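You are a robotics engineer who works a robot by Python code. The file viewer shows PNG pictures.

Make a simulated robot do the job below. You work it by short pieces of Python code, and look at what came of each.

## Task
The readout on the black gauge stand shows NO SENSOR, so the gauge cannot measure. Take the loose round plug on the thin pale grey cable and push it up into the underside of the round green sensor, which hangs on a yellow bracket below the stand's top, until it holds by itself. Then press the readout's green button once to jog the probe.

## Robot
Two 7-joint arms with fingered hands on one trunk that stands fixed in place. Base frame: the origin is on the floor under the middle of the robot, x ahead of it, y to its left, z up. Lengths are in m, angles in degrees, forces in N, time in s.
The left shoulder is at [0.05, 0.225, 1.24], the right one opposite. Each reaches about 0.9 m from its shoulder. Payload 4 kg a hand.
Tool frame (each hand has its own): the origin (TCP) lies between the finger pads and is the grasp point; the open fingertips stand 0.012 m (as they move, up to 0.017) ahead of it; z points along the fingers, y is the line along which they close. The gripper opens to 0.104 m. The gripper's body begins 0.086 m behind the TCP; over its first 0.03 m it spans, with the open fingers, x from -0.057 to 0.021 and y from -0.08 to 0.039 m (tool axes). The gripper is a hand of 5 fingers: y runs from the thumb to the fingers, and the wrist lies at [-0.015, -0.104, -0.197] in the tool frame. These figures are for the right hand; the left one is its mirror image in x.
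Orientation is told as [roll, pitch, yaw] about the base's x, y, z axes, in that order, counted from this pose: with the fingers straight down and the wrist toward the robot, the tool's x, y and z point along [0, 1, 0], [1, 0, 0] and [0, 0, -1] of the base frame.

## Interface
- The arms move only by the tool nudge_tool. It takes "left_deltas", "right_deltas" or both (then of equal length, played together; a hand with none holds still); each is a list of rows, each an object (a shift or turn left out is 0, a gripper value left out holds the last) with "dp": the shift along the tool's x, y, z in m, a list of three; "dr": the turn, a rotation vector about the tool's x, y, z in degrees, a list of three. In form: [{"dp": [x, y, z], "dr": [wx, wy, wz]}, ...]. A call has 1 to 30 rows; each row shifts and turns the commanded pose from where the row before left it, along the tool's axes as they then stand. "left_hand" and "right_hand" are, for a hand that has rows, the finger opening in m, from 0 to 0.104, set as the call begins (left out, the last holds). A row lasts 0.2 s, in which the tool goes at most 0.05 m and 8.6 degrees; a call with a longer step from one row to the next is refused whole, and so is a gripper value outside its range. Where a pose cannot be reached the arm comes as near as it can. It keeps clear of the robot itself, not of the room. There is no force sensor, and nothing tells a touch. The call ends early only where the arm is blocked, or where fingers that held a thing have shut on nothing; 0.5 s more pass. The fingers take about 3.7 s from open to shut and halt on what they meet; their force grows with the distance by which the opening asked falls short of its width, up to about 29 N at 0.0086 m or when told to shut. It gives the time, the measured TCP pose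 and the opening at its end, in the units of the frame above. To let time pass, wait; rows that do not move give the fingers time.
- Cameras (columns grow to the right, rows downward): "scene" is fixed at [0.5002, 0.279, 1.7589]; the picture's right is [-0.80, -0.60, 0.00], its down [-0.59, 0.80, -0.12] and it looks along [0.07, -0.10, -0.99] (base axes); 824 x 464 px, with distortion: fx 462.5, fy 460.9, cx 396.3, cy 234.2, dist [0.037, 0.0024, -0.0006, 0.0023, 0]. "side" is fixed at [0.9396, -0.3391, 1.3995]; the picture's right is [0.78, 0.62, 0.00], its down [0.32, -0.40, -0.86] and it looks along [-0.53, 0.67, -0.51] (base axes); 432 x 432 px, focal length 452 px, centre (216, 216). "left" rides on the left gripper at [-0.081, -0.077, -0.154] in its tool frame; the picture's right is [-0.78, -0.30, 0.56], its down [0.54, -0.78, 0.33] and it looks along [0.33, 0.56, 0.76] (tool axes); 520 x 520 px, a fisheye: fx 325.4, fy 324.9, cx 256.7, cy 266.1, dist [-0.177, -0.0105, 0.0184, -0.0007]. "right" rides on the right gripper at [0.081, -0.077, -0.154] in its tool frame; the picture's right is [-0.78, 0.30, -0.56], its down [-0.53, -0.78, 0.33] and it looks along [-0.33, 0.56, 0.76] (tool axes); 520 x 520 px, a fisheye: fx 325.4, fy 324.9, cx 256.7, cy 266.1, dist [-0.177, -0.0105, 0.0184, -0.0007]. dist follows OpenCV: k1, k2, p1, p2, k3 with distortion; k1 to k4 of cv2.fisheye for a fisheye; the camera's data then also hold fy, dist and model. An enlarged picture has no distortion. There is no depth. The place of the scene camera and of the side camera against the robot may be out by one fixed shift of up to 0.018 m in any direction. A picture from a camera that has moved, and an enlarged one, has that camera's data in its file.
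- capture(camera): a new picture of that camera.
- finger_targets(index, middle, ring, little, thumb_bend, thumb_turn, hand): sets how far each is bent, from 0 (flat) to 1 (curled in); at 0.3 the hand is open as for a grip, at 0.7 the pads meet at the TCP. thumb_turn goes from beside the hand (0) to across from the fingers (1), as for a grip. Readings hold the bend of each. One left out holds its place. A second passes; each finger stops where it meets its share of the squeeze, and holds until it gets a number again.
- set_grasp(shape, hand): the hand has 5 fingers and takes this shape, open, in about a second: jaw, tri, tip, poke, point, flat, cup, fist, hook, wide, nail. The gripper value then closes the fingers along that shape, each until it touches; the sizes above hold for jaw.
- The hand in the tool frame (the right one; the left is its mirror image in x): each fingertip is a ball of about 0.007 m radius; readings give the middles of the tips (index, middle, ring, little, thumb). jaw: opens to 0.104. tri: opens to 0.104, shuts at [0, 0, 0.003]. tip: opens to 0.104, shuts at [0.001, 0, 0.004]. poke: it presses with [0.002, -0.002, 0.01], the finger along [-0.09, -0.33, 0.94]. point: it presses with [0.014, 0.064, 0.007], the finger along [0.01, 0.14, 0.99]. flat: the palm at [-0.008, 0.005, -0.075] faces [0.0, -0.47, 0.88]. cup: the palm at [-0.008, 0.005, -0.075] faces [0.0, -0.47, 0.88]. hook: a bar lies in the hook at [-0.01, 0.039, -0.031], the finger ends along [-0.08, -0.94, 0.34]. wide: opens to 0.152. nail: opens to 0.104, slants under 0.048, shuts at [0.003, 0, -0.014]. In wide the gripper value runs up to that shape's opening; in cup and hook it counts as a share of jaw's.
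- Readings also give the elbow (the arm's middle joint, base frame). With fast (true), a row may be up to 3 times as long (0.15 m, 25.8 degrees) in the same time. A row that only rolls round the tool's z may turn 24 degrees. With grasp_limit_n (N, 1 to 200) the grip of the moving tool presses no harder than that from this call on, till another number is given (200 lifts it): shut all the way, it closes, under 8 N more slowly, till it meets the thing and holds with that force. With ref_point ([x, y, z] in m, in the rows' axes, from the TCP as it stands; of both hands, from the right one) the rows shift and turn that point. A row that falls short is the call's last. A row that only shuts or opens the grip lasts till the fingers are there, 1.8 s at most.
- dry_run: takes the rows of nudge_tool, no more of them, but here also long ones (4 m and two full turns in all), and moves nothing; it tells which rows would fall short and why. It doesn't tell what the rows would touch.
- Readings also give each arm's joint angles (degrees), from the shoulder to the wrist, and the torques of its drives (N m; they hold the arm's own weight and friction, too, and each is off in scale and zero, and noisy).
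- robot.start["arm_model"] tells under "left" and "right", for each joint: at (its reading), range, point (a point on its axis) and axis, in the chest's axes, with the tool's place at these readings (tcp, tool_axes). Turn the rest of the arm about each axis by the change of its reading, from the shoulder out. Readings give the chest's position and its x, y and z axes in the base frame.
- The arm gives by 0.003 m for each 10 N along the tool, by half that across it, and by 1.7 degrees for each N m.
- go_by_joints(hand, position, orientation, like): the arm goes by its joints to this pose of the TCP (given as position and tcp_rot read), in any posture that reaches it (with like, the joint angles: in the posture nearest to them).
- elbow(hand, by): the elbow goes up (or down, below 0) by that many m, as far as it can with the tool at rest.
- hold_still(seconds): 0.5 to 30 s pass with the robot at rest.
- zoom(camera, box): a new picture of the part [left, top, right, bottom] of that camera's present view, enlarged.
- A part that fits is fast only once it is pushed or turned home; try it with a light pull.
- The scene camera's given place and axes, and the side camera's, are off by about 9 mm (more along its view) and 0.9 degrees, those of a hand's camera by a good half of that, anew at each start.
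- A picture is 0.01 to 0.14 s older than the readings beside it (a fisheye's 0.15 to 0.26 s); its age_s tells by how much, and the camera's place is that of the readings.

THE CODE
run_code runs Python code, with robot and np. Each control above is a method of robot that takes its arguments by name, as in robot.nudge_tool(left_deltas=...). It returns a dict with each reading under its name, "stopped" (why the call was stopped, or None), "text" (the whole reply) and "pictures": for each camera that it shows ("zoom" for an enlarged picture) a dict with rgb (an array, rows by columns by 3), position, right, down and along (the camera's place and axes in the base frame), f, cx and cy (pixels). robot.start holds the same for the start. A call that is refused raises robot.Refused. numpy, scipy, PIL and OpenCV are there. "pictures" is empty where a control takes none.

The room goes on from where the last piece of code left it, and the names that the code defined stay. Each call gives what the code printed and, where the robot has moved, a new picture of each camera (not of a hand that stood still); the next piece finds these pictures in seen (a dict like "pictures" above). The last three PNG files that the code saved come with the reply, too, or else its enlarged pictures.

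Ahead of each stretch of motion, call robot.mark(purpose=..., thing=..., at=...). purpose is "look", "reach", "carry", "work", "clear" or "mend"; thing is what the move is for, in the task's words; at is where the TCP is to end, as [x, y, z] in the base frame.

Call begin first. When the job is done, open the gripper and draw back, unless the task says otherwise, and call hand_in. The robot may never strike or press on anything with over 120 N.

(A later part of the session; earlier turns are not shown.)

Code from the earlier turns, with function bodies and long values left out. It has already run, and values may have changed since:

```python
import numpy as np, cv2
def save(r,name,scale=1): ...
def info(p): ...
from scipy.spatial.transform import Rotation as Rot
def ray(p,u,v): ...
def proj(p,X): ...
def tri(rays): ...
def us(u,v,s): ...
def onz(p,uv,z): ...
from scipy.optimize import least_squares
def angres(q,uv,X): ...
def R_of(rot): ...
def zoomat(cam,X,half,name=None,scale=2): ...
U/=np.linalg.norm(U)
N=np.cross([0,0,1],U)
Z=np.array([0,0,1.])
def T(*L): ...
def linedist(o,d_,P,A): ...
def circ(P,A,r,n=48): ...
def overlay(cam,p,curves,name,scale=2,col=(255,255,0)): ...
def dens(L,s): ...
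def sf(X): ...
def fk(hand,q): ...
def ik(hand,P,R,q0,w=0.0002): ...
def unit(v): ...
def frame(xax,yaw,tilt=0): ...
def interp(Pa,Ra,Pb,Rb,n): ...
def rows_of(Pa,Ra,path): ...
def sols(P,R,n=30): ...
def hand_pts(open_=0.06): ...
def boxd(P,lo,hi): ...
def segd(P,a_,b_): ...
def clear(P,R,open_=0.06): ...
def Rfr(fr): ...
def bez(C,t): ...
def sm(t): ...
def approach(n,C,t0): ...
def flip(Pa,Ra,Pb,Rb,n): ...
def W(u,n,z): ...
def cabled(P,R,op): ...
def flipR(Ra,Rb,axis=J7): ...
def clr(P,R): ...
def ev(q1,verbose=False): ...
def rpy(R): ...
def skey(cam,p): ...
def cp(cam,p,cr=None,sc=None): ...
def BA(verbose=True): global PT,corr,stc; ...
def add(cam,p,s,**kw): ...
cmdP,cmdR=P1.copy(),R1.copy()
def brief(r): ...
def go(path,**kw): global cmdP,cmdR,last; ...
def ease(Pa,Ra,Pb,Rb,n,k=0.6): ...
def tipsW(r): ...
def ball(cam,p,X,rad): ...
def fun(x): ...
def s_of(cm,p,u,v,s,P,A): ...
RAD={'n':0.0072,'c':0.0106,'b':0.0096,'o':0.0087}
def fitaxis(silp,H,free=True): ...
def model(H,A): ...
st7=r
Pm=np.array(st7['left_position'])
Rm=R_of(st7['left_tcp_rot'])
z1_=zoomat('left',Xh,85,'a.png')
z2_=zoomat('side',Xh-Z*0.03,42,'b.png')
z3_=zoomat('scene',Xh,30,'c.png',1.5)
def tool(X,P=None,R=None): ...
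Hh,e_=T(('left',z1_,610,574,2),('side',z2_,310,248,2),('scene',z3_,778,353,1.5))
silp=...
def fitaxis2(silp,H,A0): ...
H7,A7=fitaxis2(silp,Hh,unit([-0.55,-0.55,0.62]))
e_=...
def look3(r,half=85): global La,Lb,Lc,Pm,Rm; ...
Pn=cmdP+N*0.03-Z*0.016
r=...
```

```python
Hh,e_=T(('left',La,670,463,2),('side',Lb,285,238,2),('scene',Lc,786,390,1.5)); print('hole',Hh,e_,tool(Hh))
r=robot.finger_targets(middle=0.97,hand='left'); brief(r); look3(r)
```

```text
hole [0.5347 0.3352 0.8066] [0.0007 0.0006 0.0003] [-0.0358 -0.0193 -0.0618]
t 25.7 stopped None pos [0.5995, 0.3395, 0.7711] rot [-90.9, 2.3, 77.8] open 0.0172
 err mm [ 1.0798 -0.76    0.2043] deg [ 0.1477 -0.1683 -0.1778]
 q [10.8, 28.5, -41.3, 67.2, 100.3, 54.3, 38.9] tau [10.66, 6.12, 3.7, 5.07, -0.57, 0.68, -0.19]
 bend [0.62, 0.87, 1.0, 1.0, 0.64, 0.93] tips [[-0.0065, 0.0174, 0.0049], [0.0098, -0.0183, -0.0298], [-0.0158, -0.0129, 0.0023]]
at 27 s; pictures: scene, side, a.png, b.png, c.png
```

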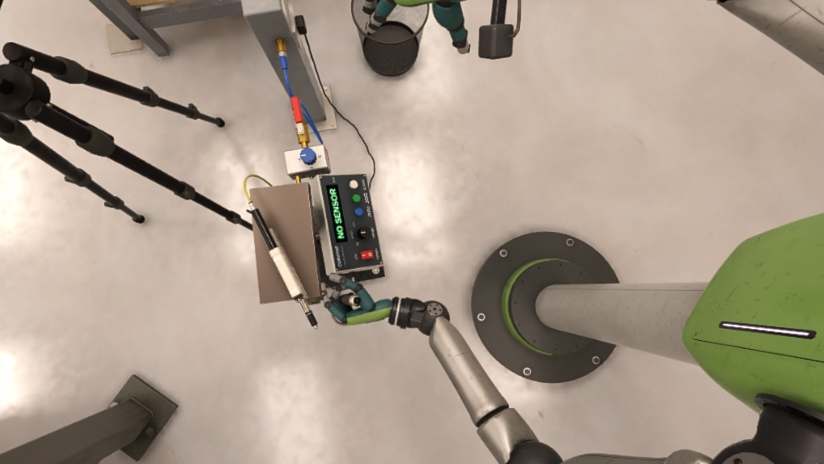

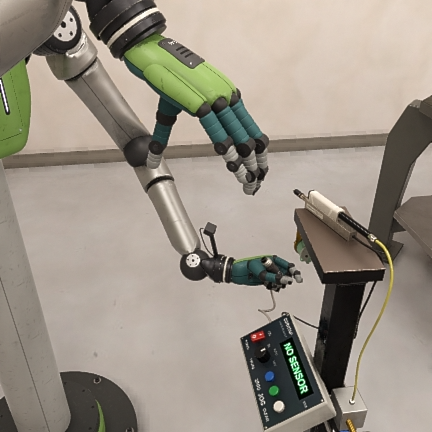

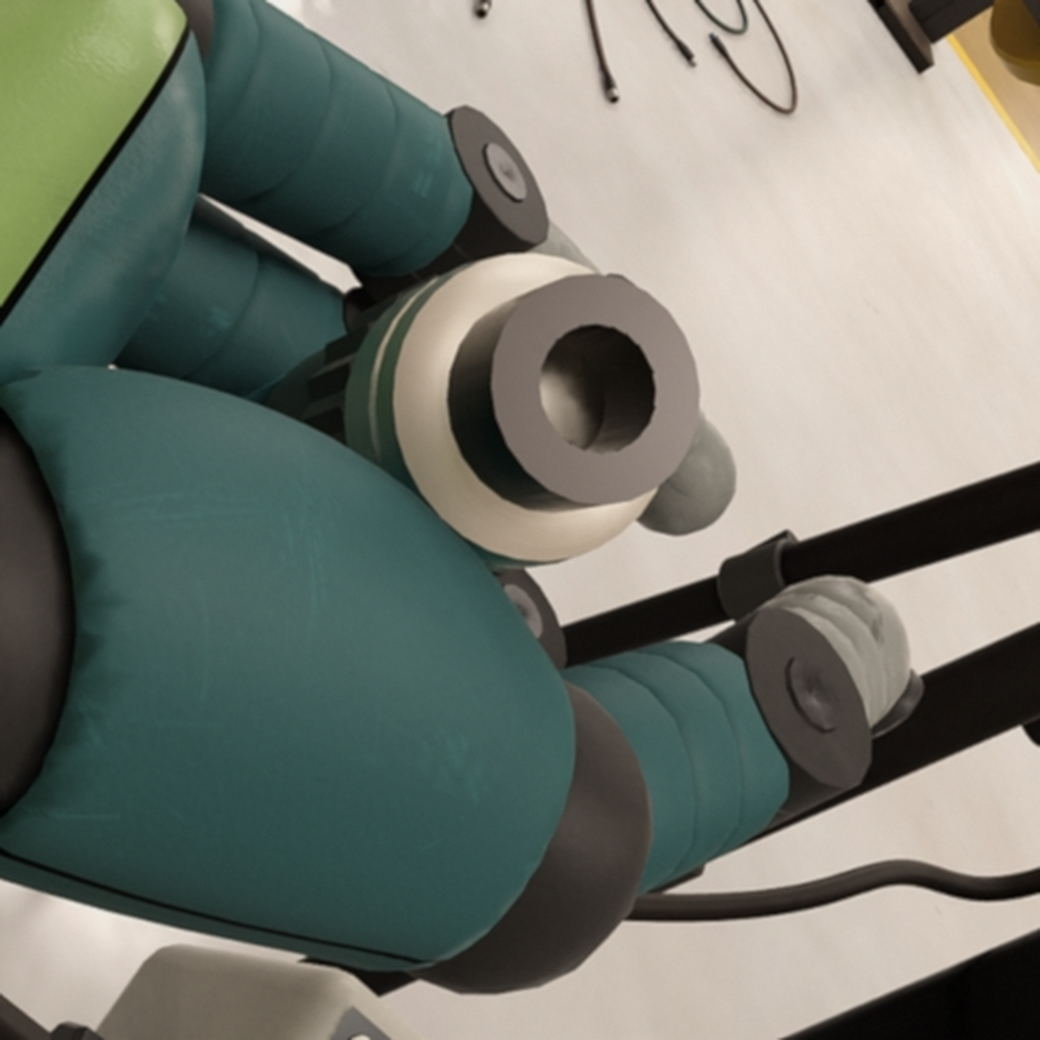

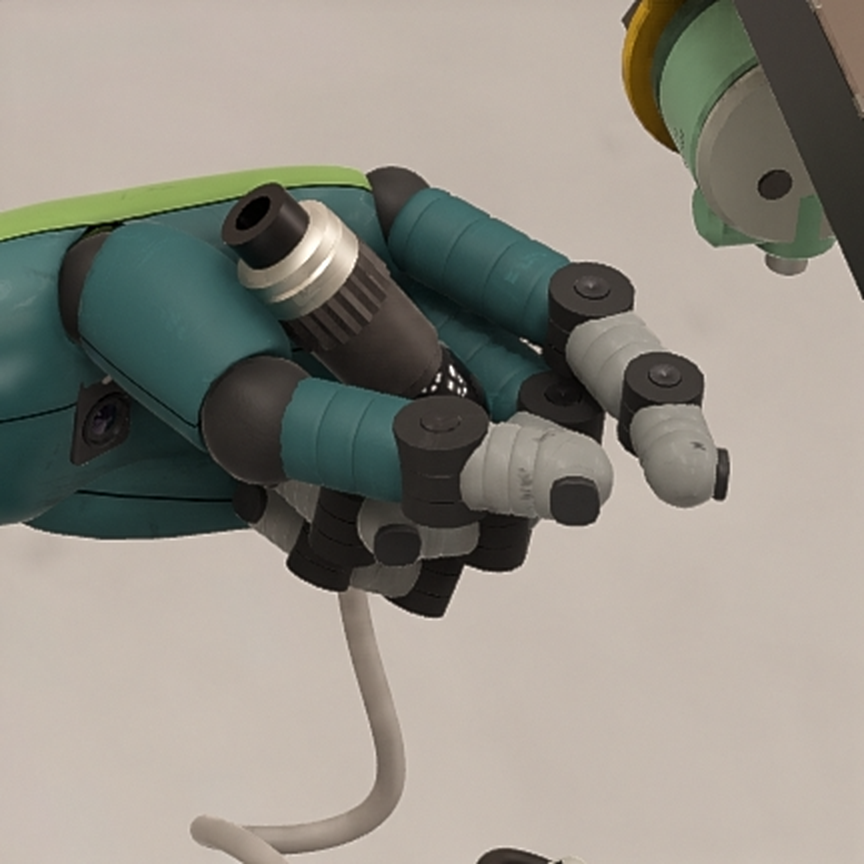

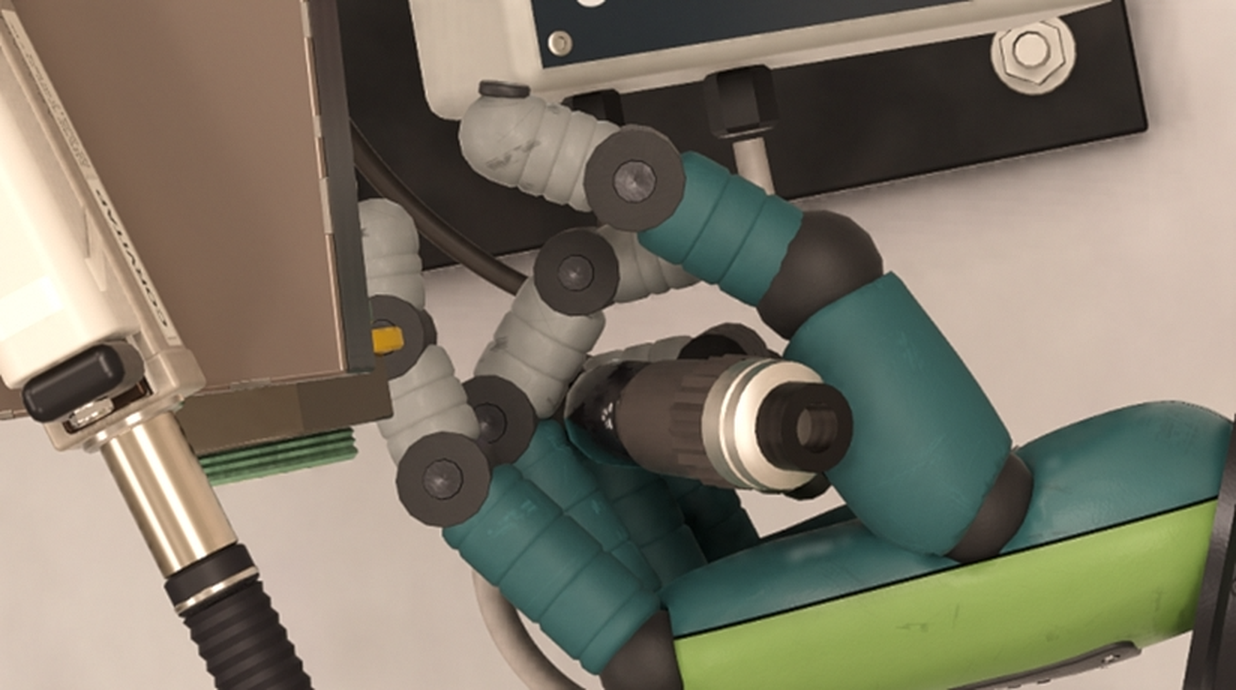

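```python
look3(r)
print(robot.dry_run(left_deltas=[{'dp':[0,0,0]}])['text'])
```

```text
every row is in reach
left fingertips at the last pose, as now bent (base frame): [[0.606, 0.356, 0.776], [0.565, 0.328, 0.761], [0.533, 0.349, 0.745], [0.528, 0.347, 0.733], [0.598, 0.329, 0.788]]
at 27 s; pictures: scene, side, a.png, b.png, c.png
```

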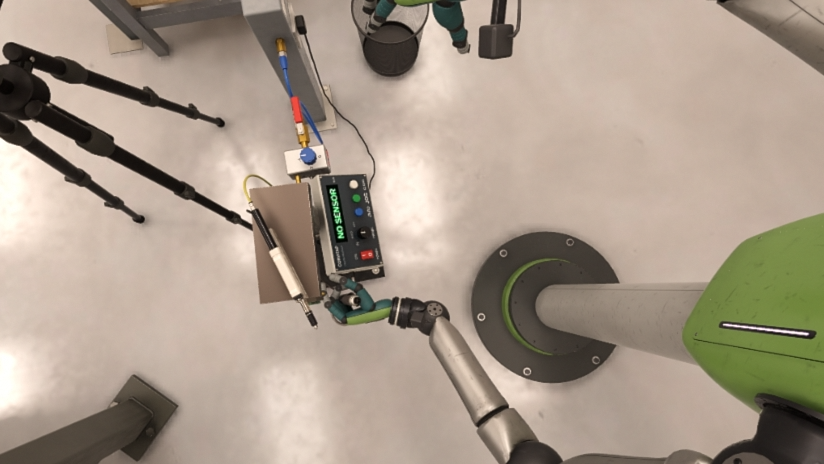

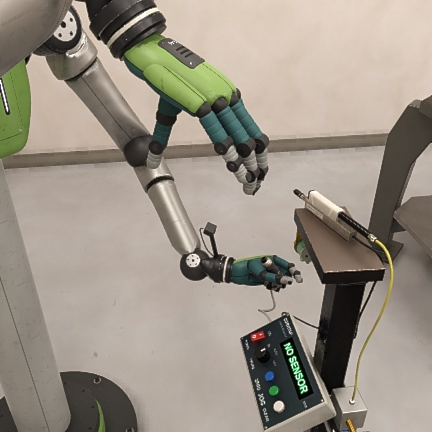

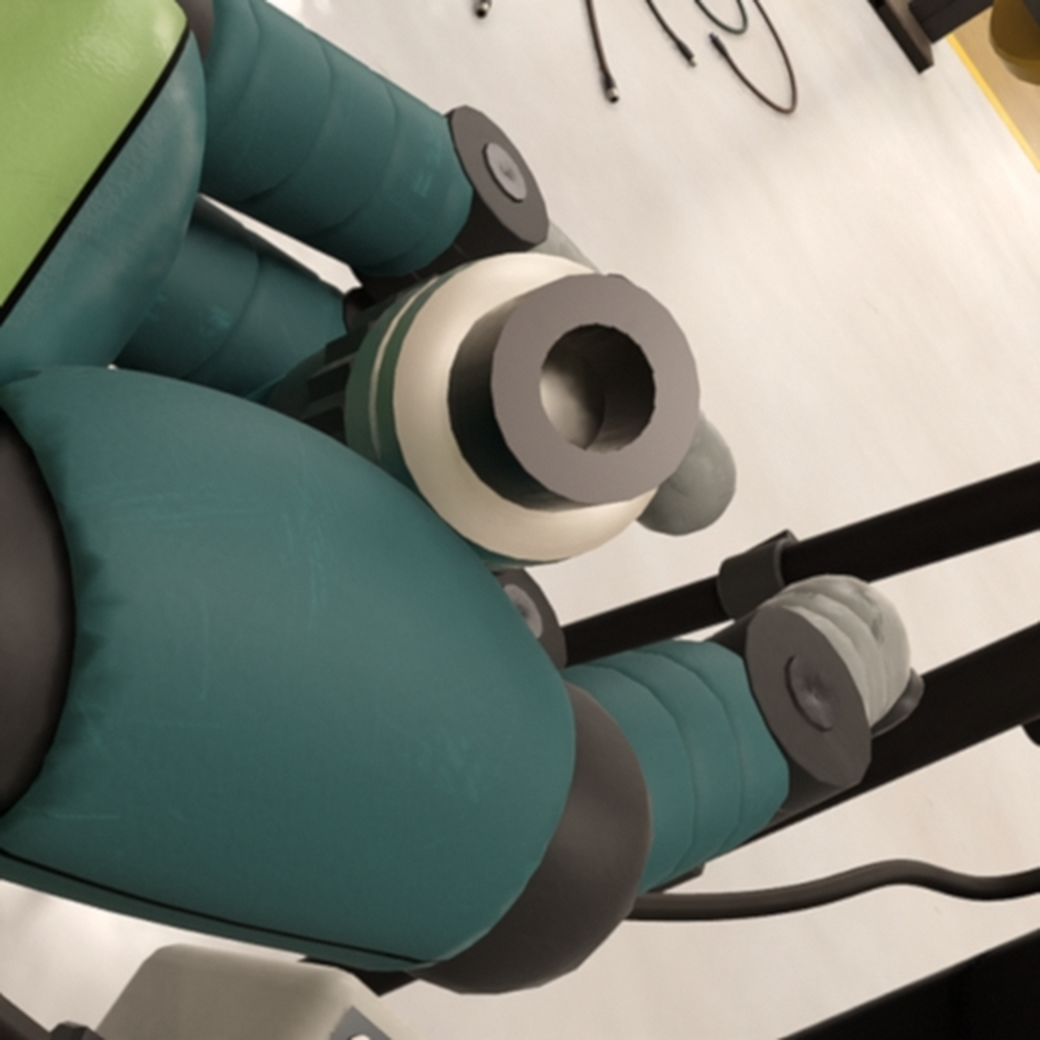

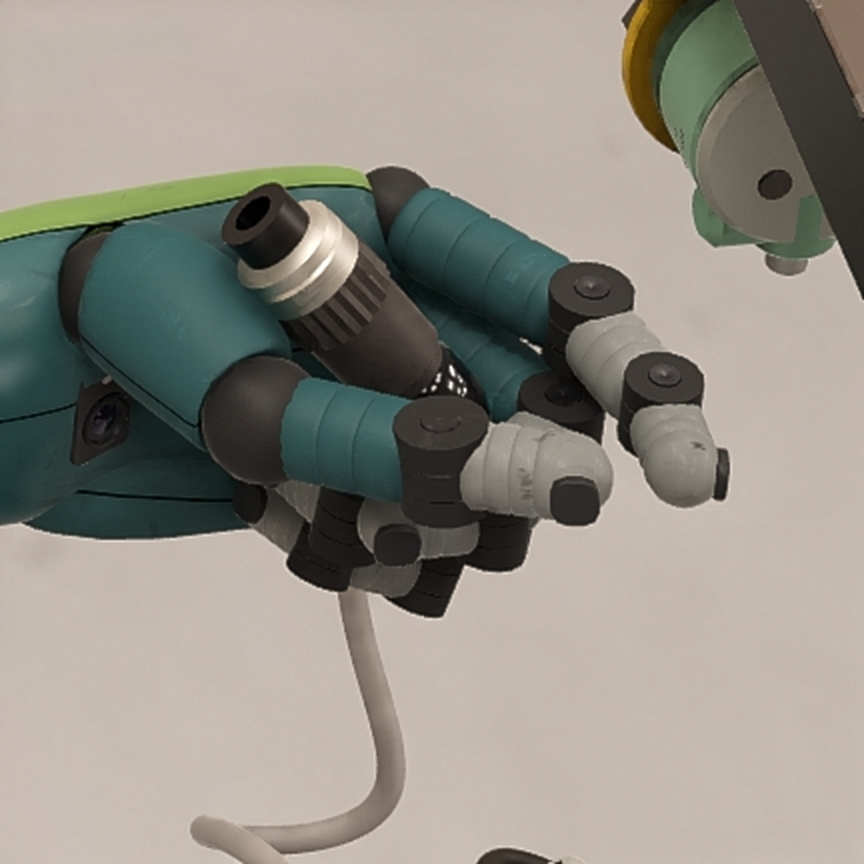

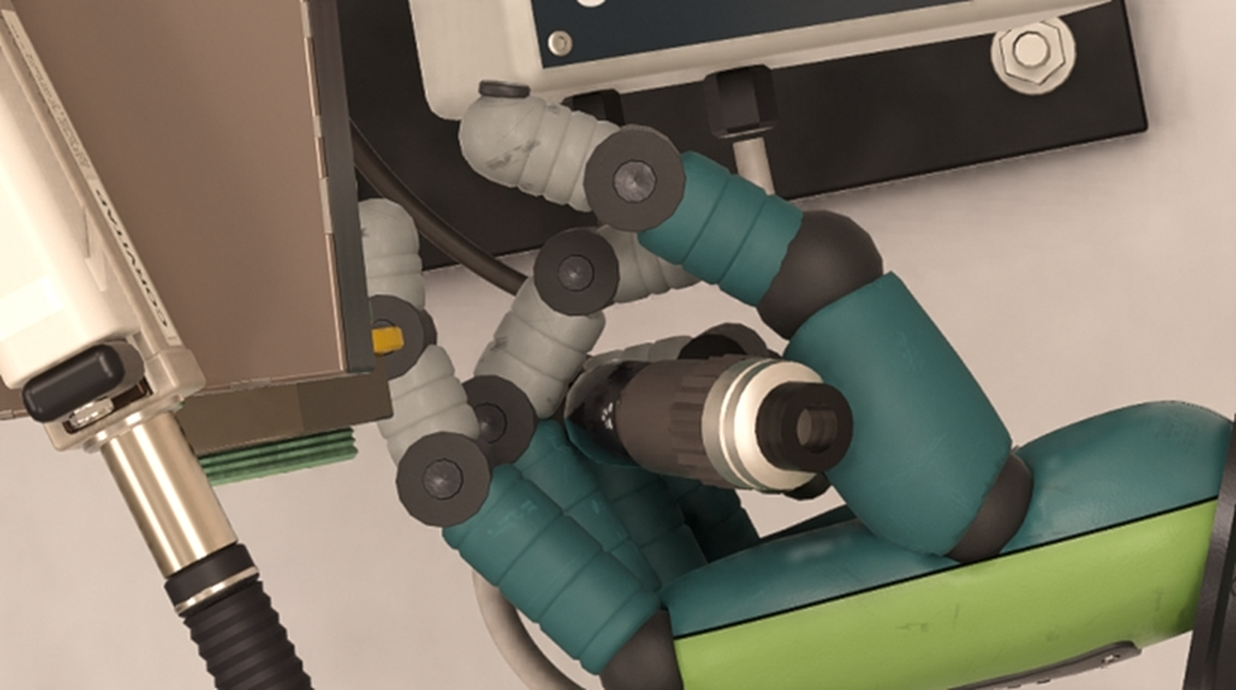

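```python
st8=r
Hh,e_=T(('left',La,597,388,2),('side',Lb,254,214,2),('scene',Lc,817,426,1.5)); print('hole',Hh,e_,tool(Hh))
silp=[('side',Lb,283,187,2,'n'),('side',Lb,302,207,2,'n'),('side',Lb,226,240,2,'n'),('side',Lb,245,261,2,'n'),('side',Lb,330,208,2,'c'),('side',Lb,352,231,2,'c'),('side',Lb,245,288,2,'c'),('side',Lb,268,311,2,'c'),
('side',Lb,392,280,2,'b'),('side',Lb,432,323,2,'b'),('side',Lb,314,355,2,'b'),('side',Lb,340,381,2,'b'),('side',Lb,450,350,2,'o'),('side',Lb,470,371,2,'o'),
('scene',Lc,655,362,1.5,'b'),('scene',Lc,678,361,1.5,'b'),('scene',Lc,655,472,1.5,'b'),('scene',Lc,750,357,1.5,'c'),('scene',Lc,745,488,1.5,'c'),('scene',Lc,775,492,1.5,'c'),('scene',Lc,618,361,1.5,'o'),('scene',Lc,612,462,1.5,'o'),
('left',La,515,299,2,'n'),('left',La,560,281,2,'n'),('left',La,570,509,2,'n'),('left',La,605,503,2,'n')]
H8,A8=fitaxis2(silp,Hh,unit([-0.55,-0.4,0.75])); print(H8,A8,'tool',tool(H8),Rm.T@A8,'tail',tool(H8-A8*0.065))
for nm,L in (('thumb mcp',[('side',Lb,262,420,2),('scene',Lc,818,278,1.5)]),('thumb ip pin',[('side',Lb,440,422,2),('scene',Lc,634,178,1.5),('left',La,812,692,2)]),
 ('index pip pin',[('left',La,506,172,2),('scene',Lc,443,479,1.5),('side',Lb,592,287,2)]),('index dip pin',[('side',Lb,666,375,2),('scene',Lc,385,337,1.5)]),('mid pip pin',[('side',Lb,562,395,2),('scene',Lc,487,421,1.5)]),('mid dip pin',[('left',La,517,613,2),('scene',Lc,575,271,1.5)])):
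    X,e_=T(*L); print(nm,tool(X),e_)
overlay('left',La,model(H8,A8),'a.png'); overlay('scene',Lc,model(H8,A8),'b.png',1.5)
zz=zoomat('side',Pm-Z*0.07+U*0.03,50,'c.png')
```

```text
hole [0.5268 0.3378 0.8071] [0.0006 0.0002 0.0007] [-0.0364 -0.0185 -0.0702]
[-0.2  -0.19 -0.18 -0.04 -0.04  0.   -0.06 -0.19  0.18  0.1   0.31  0.17  0.    0.03 -0.73 -0.23 -0.37  0.45 -0.46 -0.37 -0.21 -0.31  0.31  0.17 -0.37 -0.33
 -0.01 -0.34]
[0.5268 0.3381 0.8073] [-0.5509 -0.3542  0.7557] tool [-0.0366 -0.0182 -0.0702] [-0.7437 -0.4925 -0.452 ] tail [ 0.0117  0.0138 -0.0408]
thumb mcp [-0.0082 -0.0322 -0.0511] [0. 0.]
thumb ip pin [-0.0213 -0.0211 -0.0195] [0.0001 0.0007 0.0007]
index pip pin [-0.0167  0.0355 -0.0351] [0.0005 0.0006 0.0002]
index dip pin [-0.0149  0.0276 -0.0104] [0.0006 0.0006]
mid pip pin [ 0.0013  0.0263 -0.0315] [0.0001 0.0001]
mid dip pin [ 0.0033 -0.0006 -0.0228] [0.0006 0.0006]
at 27 s; pictures: a.png, b.png, c.png
```

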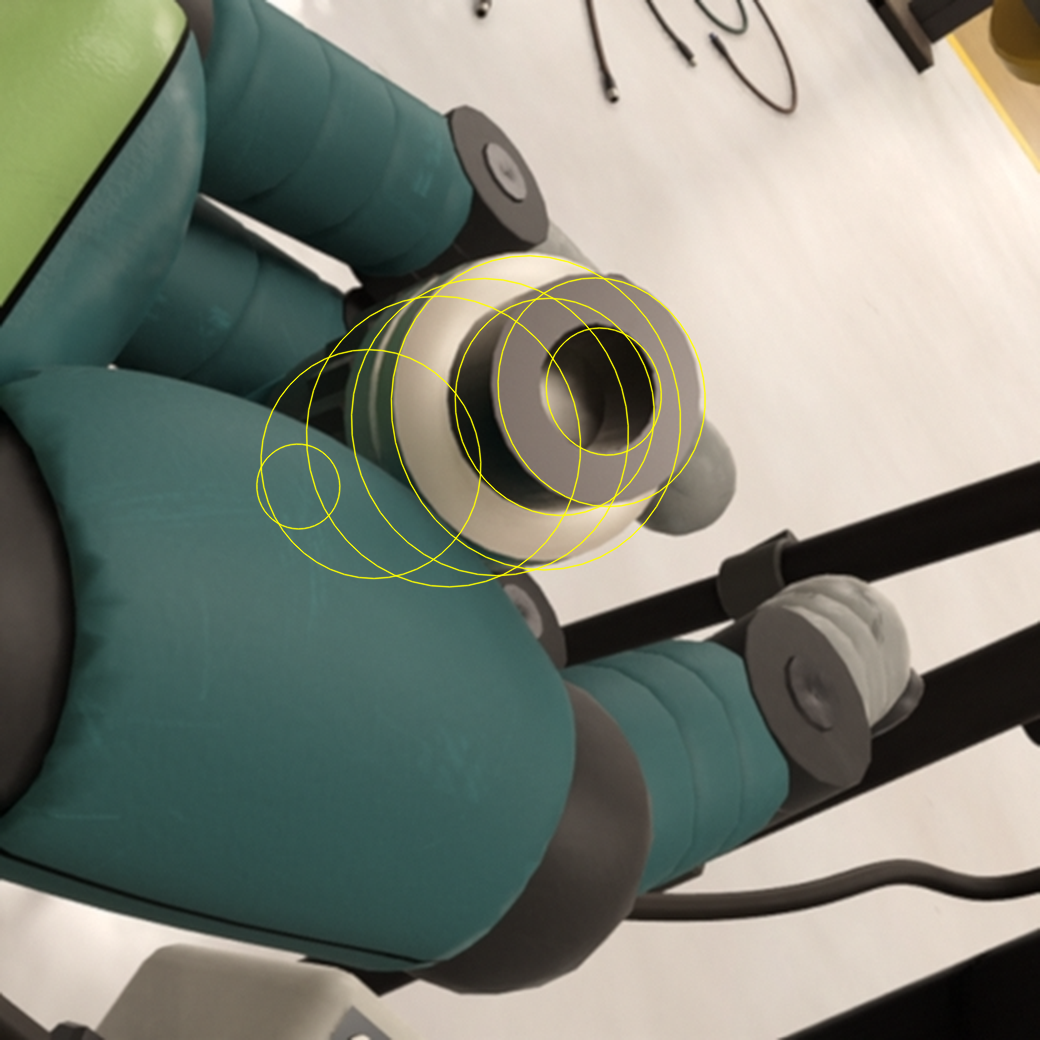

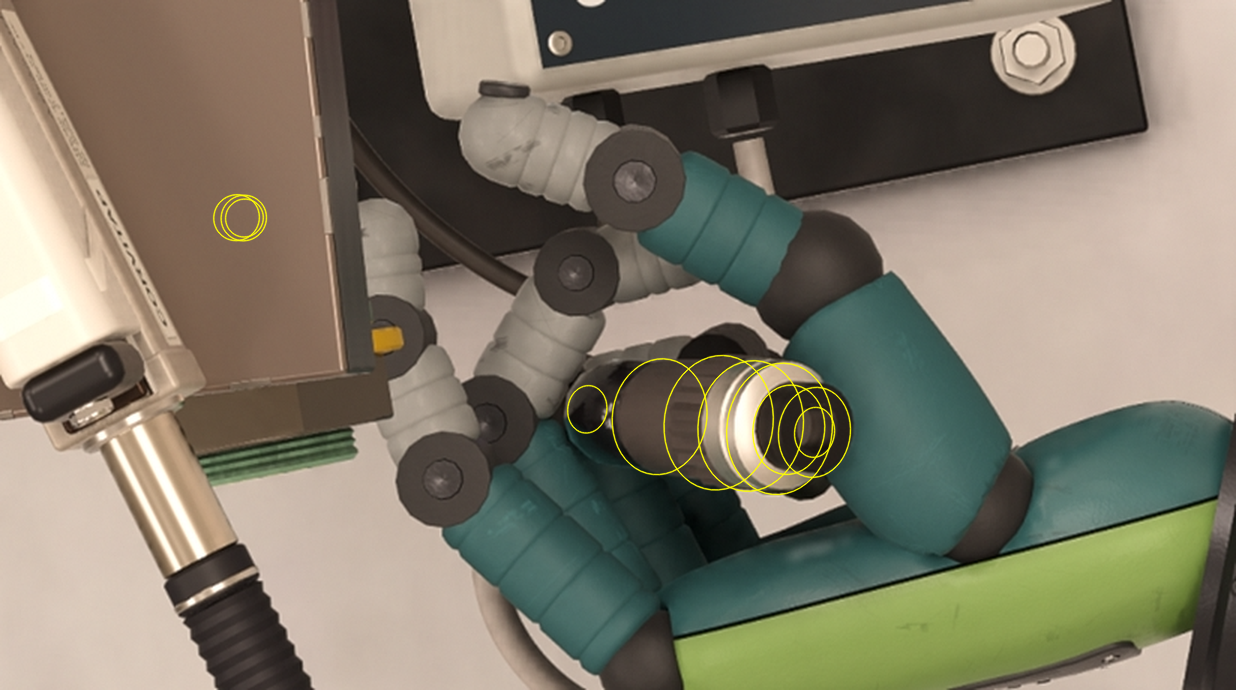

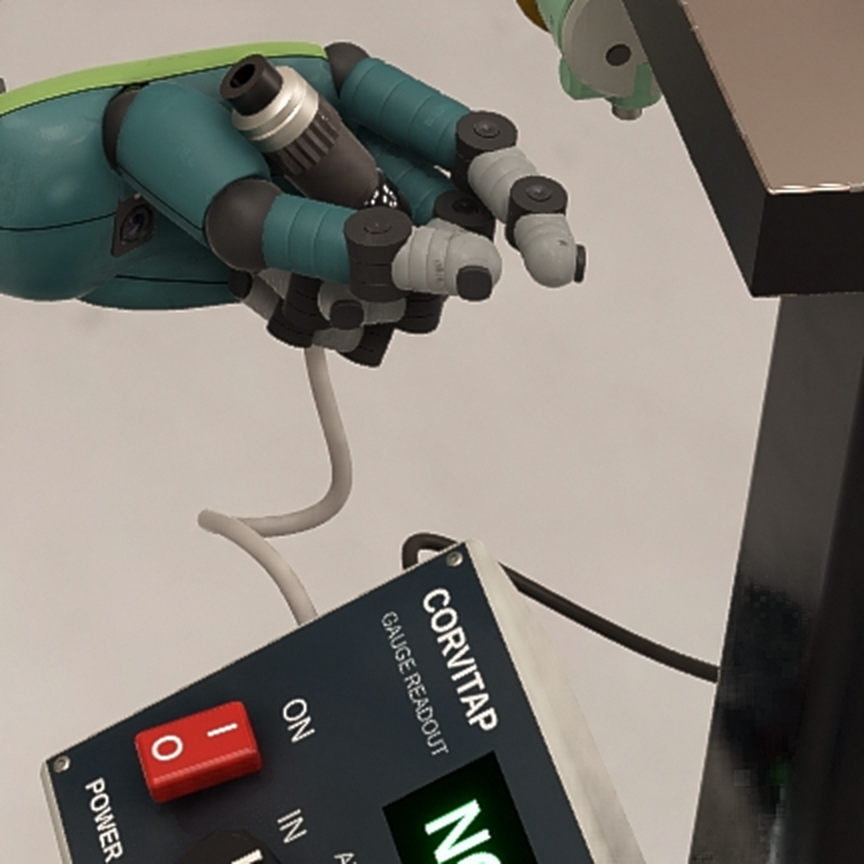

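```python
def caps2pts(caps,step=0.004):
    S=[]
    for a_,b_,ra,rb in caps:
        a_=np.array(a_,float);b_=np.array(b_,float); n=max(2,int(np.linalg.norm(a_-b_)/max(step,0.4*min(ra,rb)))+1)
        for t in np.linspace(0,1,n): S.append(np.r_[a_*(1-t)+b_*t,ra*(1-t)+rb*t])
    return np.array(S)
def chain(P,R): return [(P[i],P[i+1],R[i],R[i+1]) for i in range(len(P)-1)]
def body():  # left hand
    C=[]
    for x in (-0.010,0.006,0.024,0.043): C.append(([x,0.02,-0.086],[x*0.7+0.005,-0.05,-0.13],0.013,0.016))
    C.append(([0.015,-0.068,-0.149],[0.015,-0.104,-0.197],0.033,0.04))
    C.append(([-0.085,-0.084,-0.163],[-0.090,-0.092,-0.175],0.024,0.024))
    C.append(([-0.085,-0.088,-0.17],[0,-0.075,-0.16],0.011,0.011))
    C+=chain([[0.028,0.027,-0.083],[0.027,0.016,-0.035],[0.026,-0.008,-0.047],[0.0257,-0.0036,-0.066]],[.01,.008,.007,.007])
    C+=chain([[0.045,0.017,-0.082],[0.04,0.006,-0.046],[0.037,-0.009,-0.056],[0.036,-0.006,-0.0716]],[.009,.007,.007,.006])
    return C
FR=[.0105,.0083,.0075,.007]
def thumbc(mcp,ip,tip):
    cmc=np.array([-0.009,-0.0245,-0.094]); mcp=np.array(mcp)
    return chain([cmc,(cmc+mcp)/2,mcp,ip,tip],[.0125,.0145,.011,.0083,.0075])
LH=caps2pts(body()+chain([[-0.012,0.03,-0.078],[-0.009,0.0355,-0.035],[-0.008,0.0276,-0.0104],[-0.0065,0.0174,0.005]],FR)
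 +chain([[0.008,0.031,-0.079],[0.009,0.026,-0.0315],[0.01,-0.0006,-0.023],[0.0098,-0.018,-0.03]],FR)+thumbc([-0.0082,-0.0322,-0.0511],[-0.013,-0.021,-0.0195],[-0.0158,-0.0129,0.0023]))
def trihand(op,right=False):
    y=op/2+0.007; k=(y-0.013)/0.046
    C=body()
    C+=chain([[-0.012,0.03,-0.078],[-0.010,0.033+0.02*k,-0.035-0.008*k],[-0.0095,0.025+0.035*k,-0.008-0.005*k],[-0.0092,y,0.004]],FR)
    C+=chain([[0.008,0.031,-0.079],[0.009,0.042+0.018*k,-0.029-0.01*k],[0.009,0.028+0.037*k,-0.004-0.008*k],[0.0095,y,0.004]],FR)
    C+=thumbc([-0.002,-0.034-0.011*k,-0.048-0.005*k],[0,-0.02-0.035*k,-0.015-0.003*k],[0,-y-0.001,0.003])
    S=caps2pts(C)
    if right: S[:,0]*=-1
    return S
Ht=tool(H8); At=Rm.T@A8
print('thenar to plug axis',segd(np.array([Ht-At*s_ for s_ in np.linspace(0,0.04,9)]),[-0.009,-0.0245,-0.094],[-0.0082,-0.0322,-0.0511]))
eup=unit(np.array([-1,0,0])+At[0]*At); esd=np.cross(At,eup); print(eup,esd)
from scipy.spatial.distance import cdist
def hh(S1,S2,P,R):
    D=cdist(S1[:,:3],P+S2[:,:3]@R.T)-S1[:,3:4]-S2[:,3]; i,j=np.unravel_index(D.argmin(),D.shape); return D[i,j],S1[i,:3],S2[j,:3]
def rgrasp(phi,psi,s_,rad,chi=0):
    y=np.cos(np.radians(phi))*eup+np.sin(np.radians(phi))*esd; z=-At; x=np.cross(y,z)
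    R=np.stack([x,y,z],1)@Rot.from_euler('YX',[psi,chi],degrees=True).as_matrix()
    d_=rad+0.007; lat=0.0094*np.cos(np.radians(psi)); yf=np.sqrt(d_**2-lat**2); op=yf+d_-0.014
    return Ht-At*s_-R@np.array([0,(d_-yf)/2-0.0005,0.0035]),R,op
out=[]
for s_,rad in ((0.0125,0.0106),(0.0035,0.0072)):
  out=[]
  for phi in range(0,360,15):
    for psi in range(-60,61,15):
        P,R,op=rgrasp(phi,psi,s_+0.0094*abs(np.sin(np.radians(psi)))*(s_>0.01),rad)
        d1=hh(LH,trihand(op,True),P,R); d2=hh(LH,trihand(op+0.008,True),P,R)
        out.append((min(d1[0],d2[0]),phi,psi,d2[1],d2[2],Rm@R[:,2],Rm@R[:,1]))
  out.sort(key=lambda o:-o[0])
  for o in out[:8]: print(s_,round(o[0],4),*o[1:])
```

```text
thenar to plug axis [0.0299 0.0277 0.0262 0.0254 0.0254 0.0263 0.028  0.0302 0.033 ]
[-0.6685  0.548   0.5028] [-0.      0.6761 -0.7368]
0.0125 -0.0011 90 15 [-0.0084  0.006  -0.0948] [0.0092 0.0203 0.004 ] [ 0.3762  0.2236 -0.8992] [-0.5774  0.8155 -0.0387]
0.0125 -0.0014 90 0 [-0.0079  0.0013 -0.0977] [0.0093 0.0228 0.0008] [ 0.5509  0.3542 -0.7557] [-0.5774  0.8155 -0.0387]
0.0125 -0.0019 90 30 [-0.0094 -0.0294 -0.0432] [-0.     -0.0216  0.003 ] [ 0.1758  0.0779 -0.9813] [-0.5774  0.8155 -0.0387]
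0.0125 -0.0024 105 15 [-0.0079  0.0013 -0.0977] [ 0.0094  0.0255 -0.0024] [ 0.4201  0.173  -0.8908] [-0.7137  0.6693 -0.2066]
0.0125 -0.0026 285 -15 [-0.0084  0.006  -0.0948] [-0.     -0.0213  0.003 ] [ 0.4201  0.173  -0.8908] [ 0.7137 -0.6693  0.2066]
0.0125 -0.0027 285 -30 [-0.0089  0.0107 -0.0919] [-0.     -0.0216  0.003 ] [ 0.2608 -0.0199 -0.9652] [ 0.7137 -0.6693  0.2066]
0.0125 -0.0029 105 30 [-0.0095  0.0153 -0.0889] [-0.0092  0.0274 -0.0007] [ 0.2608 -0.0199 -0.9652] [-0.7137  0.6693 -0.2066]
0.0125 -0.003 90 45 [-0.0094 -0.0294 -0.0432] [-0.     -0.0219  0.003 ] [-0.0366 -0.0732 -0.9966] [-0.5774  0.8155 -0.0387]
0.0035 0.0069 285 -45 [-0.0079  0.0013 -0.0977] [-0.     -0.0184  0.003 ] [ 0.0836 -0.2114 -0.9738] [ 0.7137 -0.6693  0.2066]
0.0035 0.0068 285 -60 [-0.0079  0.0013 -0.0977] [-0.     -0.0188  0.003 ] [-0.0992 -0.3886 -0.9161] [ 0.7137 -0.6693  0.2066]
0.0035 0.0065 90 60 [-0.0084 -0.0303 -0.0618] [-0.     -0.0188  0.003 ] [-0.2464 -0.2193 -0.944 ] [-0.5774  0.8155 -0.0387]
0.0035 0.0065 90 45 [-0.0084 -0.0303 -0.0618] [-0.     -0.0184  0.003 ] [-0.0366 -0.0732 -0.9966] [-0.5774  0.8155 -0.0387]
0.0035 0.006 270 -60 [-0.0088 -0.0308 -0.0472] [0.0092 0.0178 0.004 ] [-0.2464 -0.2193 -0.944 ] [ 0.5774 -0.8155  0.0387]
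0.0035 0.0051 285 -30 [-0.0084 -0.0303 -0.0618] [-0.0095  0.0169  0.004 ] [ 0.2608 -0.0199 -0.9652] [ 0.7137 -0.6693  0.2066]
0.0035 0.0051 270 -45 [-0.0085 -0.0293 -0.0672] [-0.0095  0.0174  0.004 ] [-0.0366 -0.0732 -0.9966] [ 0.5774 -0.8155  0.0387]
0.0035 0.0051 90 30 [-0.0089 -0.0255 -0.0886] [0.0092 0.0169 0.004 ] [ 0.1758  0.0779 -0.9813] [-0.5774  0.8155 -0.0387]
at 27 s; pictures: none, as the robot has not moved
```

```python
rP=np.array(robot.start['right_position']); rR=R_of(robot.start['right_tcp_rot'])
shift=N*0.085-U*0.01
Hn=H8+shift
lean=unit([A8[0],A8[1],0]); print(np.degrees(np.arctan2(-lean[1],-lean[0])))
RR=np.stack([np.cross(-lean,-Z),-lean,-Z],1)
eupW=unit(Z-A8[2]*A8); rim=Hn-eupW*0.0072
thumb0=rim+lean*0.0105+Z*0.001
Pr0=thumb0-RR@np.array([0,-0.026,0.003])
up_axis=Pm+shift+Rm@np.array([0.012,0.0105,-0.044])
Pr1=np.r_[up_axis[:2],Pr0[2]+0.005]-RR[:,1]*0.00135
print(Pr0,Pr1,rim)
for P,op in ((Pr0+Z*0.03,0.036),(Pr0,0.036),(Pr1,0.02)):
    print(hh(LH,trihand(op,True),Rm.T@(P-Pm-shift),Rm.T@RR))
lp=[(cmdP+shift,cmdR)]*3; rp=[(Pr0+Z*0.03,RR),(Pr0,RR),(Pr1,RR)]
print(robot.dry_run(left_deltas=rows_of(cmdP,cmdR,lp),right_deltas=rows_of(rP,rR,rp))['text'])
def standclear(S,P,R):
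    W_=sf(P+S[:,:3]@R.T); r=S[:,3]; c30,s30=np.cos(np.pi/6),0.5
    V=W_-sf(PT['S1']); V=np.stack([V[:,0],V[:,1]*c30-V[:,2]*s30,V[:,1]*s30+V[:,2]*c30],1)
    o={'top':boxd(W_,[-0.135,-0.16,0.92],[0.075,-0.042,0.99]),'probe':segd(W_,[0.06,-0.07,0.955],[0.125,-0.067,0.953])-0.012,
     'readout':boxd(V,[-0.222,-0.01,-0.07],[0.008,0.12,0]),'knob':segd(W_,[-0.053,0.029,0.684],[-0.053,0.025,0.677])-0.0145,
     'col':boxd(W_,[-0.13,-0.14,0],[-0.06,-0.06,0.93]),'sensor':segd(W_,[0.05,-0.084,0.854],[0.08,-0.084,0.854])-0.026}
    return {k:round(float((v-r).min()),3) for k,v in o.items()}
S=trihand(0.104,True)
print([min(standclear(S,P,R).values()) for P,R in ease(rP,rR,Pr0+Z*0.03,RR,16)])
```

```text
32.73646442958305
[0.4844 0.2746 0.8066] [0.5068 0.2889 0.8116] [0.4714 0.2662 0.8026]
(np.float64(0.032594342281835324), array([-0.0087, -0.0274, -0.0779]), array([-0.   , -0.026,  0.003]))
(np.float64(0.0027890891075654754), array([-0.0087, -0.0274, -0.0779]), array([-0.   , -0.026,  0.003]))
(np.float64(0.014455930030874913), array([-0.0096,  0.0344, -0.0436]), array([0.0092, 0.017 , 0.004 ]))
every row is in reach
left fingertips at the last pose, as now bent (base frame): [[0.555, 0.287, 0.776], [0.514, 0.259, 0.761], [0.482, 0.28, 0.745], [0.477, 0.278, 0.733], [0.547, 0.26, 0.788]]
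right fingertips at the last pose, as now bent (base frame): [[0.552, 0.325, 0.81], [0.562, 0.311, 0.809], [0.571, 0.297, 0.813], [0.578, 0.283, 0.832], [0.457, 0.257, 0.811]]
[0.24, 0.222, 0.2, 0.175, 0.15, 0.128, 0.109, 0.094, 0.084, 0.077, 0.07, 0.064, 0.061, 0.059, 0.061, 0.062]
at 27 s; pictures: scene, side
```

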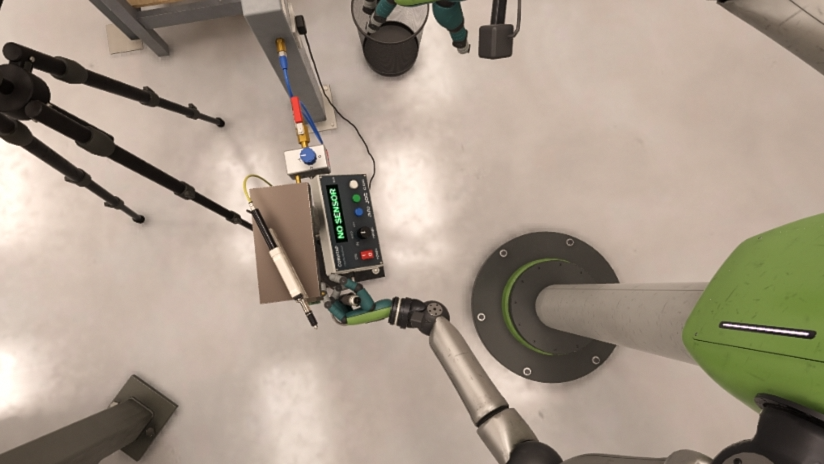

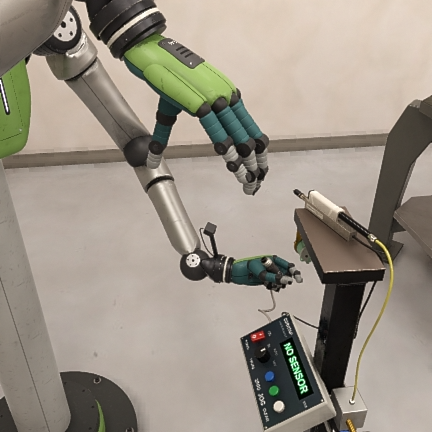

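```python
def briefR(r):
    print('R pos',r['right_position'],'rot',r['right_tcp_rot'],'open',r['right_opening'],'err mm',(np.array(r['right_position'])-rP)*1000)
    print(' q',r['right_joint angles'],' bend',r['right_bend'],'tips',[r['right_fingertips'][i] for i in (0,1,4)])
def go2(lp=None,rp=None,**kw):
    global cmdP,cmdR,rP,rR,last
    if lp: kw['left_deltas']=rows_of(cmdP,cmdR,lp)
    if rp: kw['right_deltas']=rows_of(rP,rR,rp)
    r=robot.nudge_tool(**kw); last=r
    if lp: cmdP,cmdR=lp[-1][0].copy(),lp[-1][1].copy()
    if rp: rP,rR=rp[-1][0].copy(),rp[-1][1].copy()
    brief(r); briefR(r)
    if r['stopped'] or 'short' in r['text']: print(r['text'])
    return r
robot.mark(purpose='mend',thing='loose round plug',at=Pr1.tolist())
robot.set_grasp(shape='tri',hand='right')
lp=ease(cmdP,cmdR,cmdP+shift,cmdR,14,k=1.0); lp+=[lp[-1]]*2
r=go2(lp,ease(rP,rR,Pr0+Z*0.028,RR,16,k=0.8),right_hand=0.036)
r=robot.finger_targets(middle=0.86,hand='left'); brief(r)
def look4(r,X=None,hl=85,hs=36,hr=70):
    global Pm,Rm,Qm,Sm,La,Lb,Lc
    Pm=np.array(r['left_position']); Rm=R_of(r['left_tcp_rot']); Qm=np.array(r['right_position']); Sm=R_of(r['right_tcp_rot'])
    if X is None: X=Pm+Rm@np.array([-0.03,0,-0.05])
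    La=zoomat('left',X,hl,'a.png'); Lb=zoomat('side',X,hs,'b.png'); Lc=zoomat('right',X,hr,'c.png')
look4(r,hl=110)
```

```text
t 31.4 stopped None pos [0.5468, 0.2711, 0.7708] rot [-90.9, 2.3, 77.8] open 0.0162
 err mm [-0.7953 -0.299  -0.0957] deg [ 0.1477 -0.1683 -0.1778]
 q [4.4, 25.4, -43.0, 76.3, 99.5, 61.7, 32.2] tau [8.97, 4.52, 2.63, 5.35, -0.62, 0.57, -0.15]
 bend [0.62, 0.87, 1.0, 1.0, 0.64, 0.93] tips [[-0.0065, 0.0174, 0.0049], [0.0098, -0.0183, -0.0298], [-0.0161, -0.0116, 0.0024]]
R pos [0.4839, 0.273, 0.8351] rot [0.1, 0.1, 32.6] open 0.0361 err mm [-0.5312 -1.6297  0.4945]
 q [60.5, -14.7, -91.2, 65.3, 30.3, -61.9, 58.7]  bend [0.56, 0.57, 0.95, 0.96, 0.56, 1.0] tips [[0.0092, 0.0246, 0.0036], [-0.0091, 0.0237, 0.0036], [-0.0002, -0.0264, 0.0028]]
t 32.3 stopped None pos [0.5468, 0.2711, 0.7709] rot [-90.9, 2.3, 77.8] open 0.0202
 err mm [-0.7953 -0.299   0.0043] deg [ 0.1477 -0.1683 -0.1778]
 q [4.4, 25.4, -43.0, 76.3, 99.5, 61.7, 32.2] tau [8.77, 5.15, 2.91, 5.45, -0.61, 0.57, -0.17]
 bend [0.62, 0.87, 1.0, 1.0, 0.64, 0.85] tips [[-0.0065, 0.0174, 0.0049], [0.0098, -0.0183, -0.0298], [-0.0241, -0.0114, 0.0009]]
at 32 s; pictures: scene, right, left, side, a.png, b.png, c.png
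```

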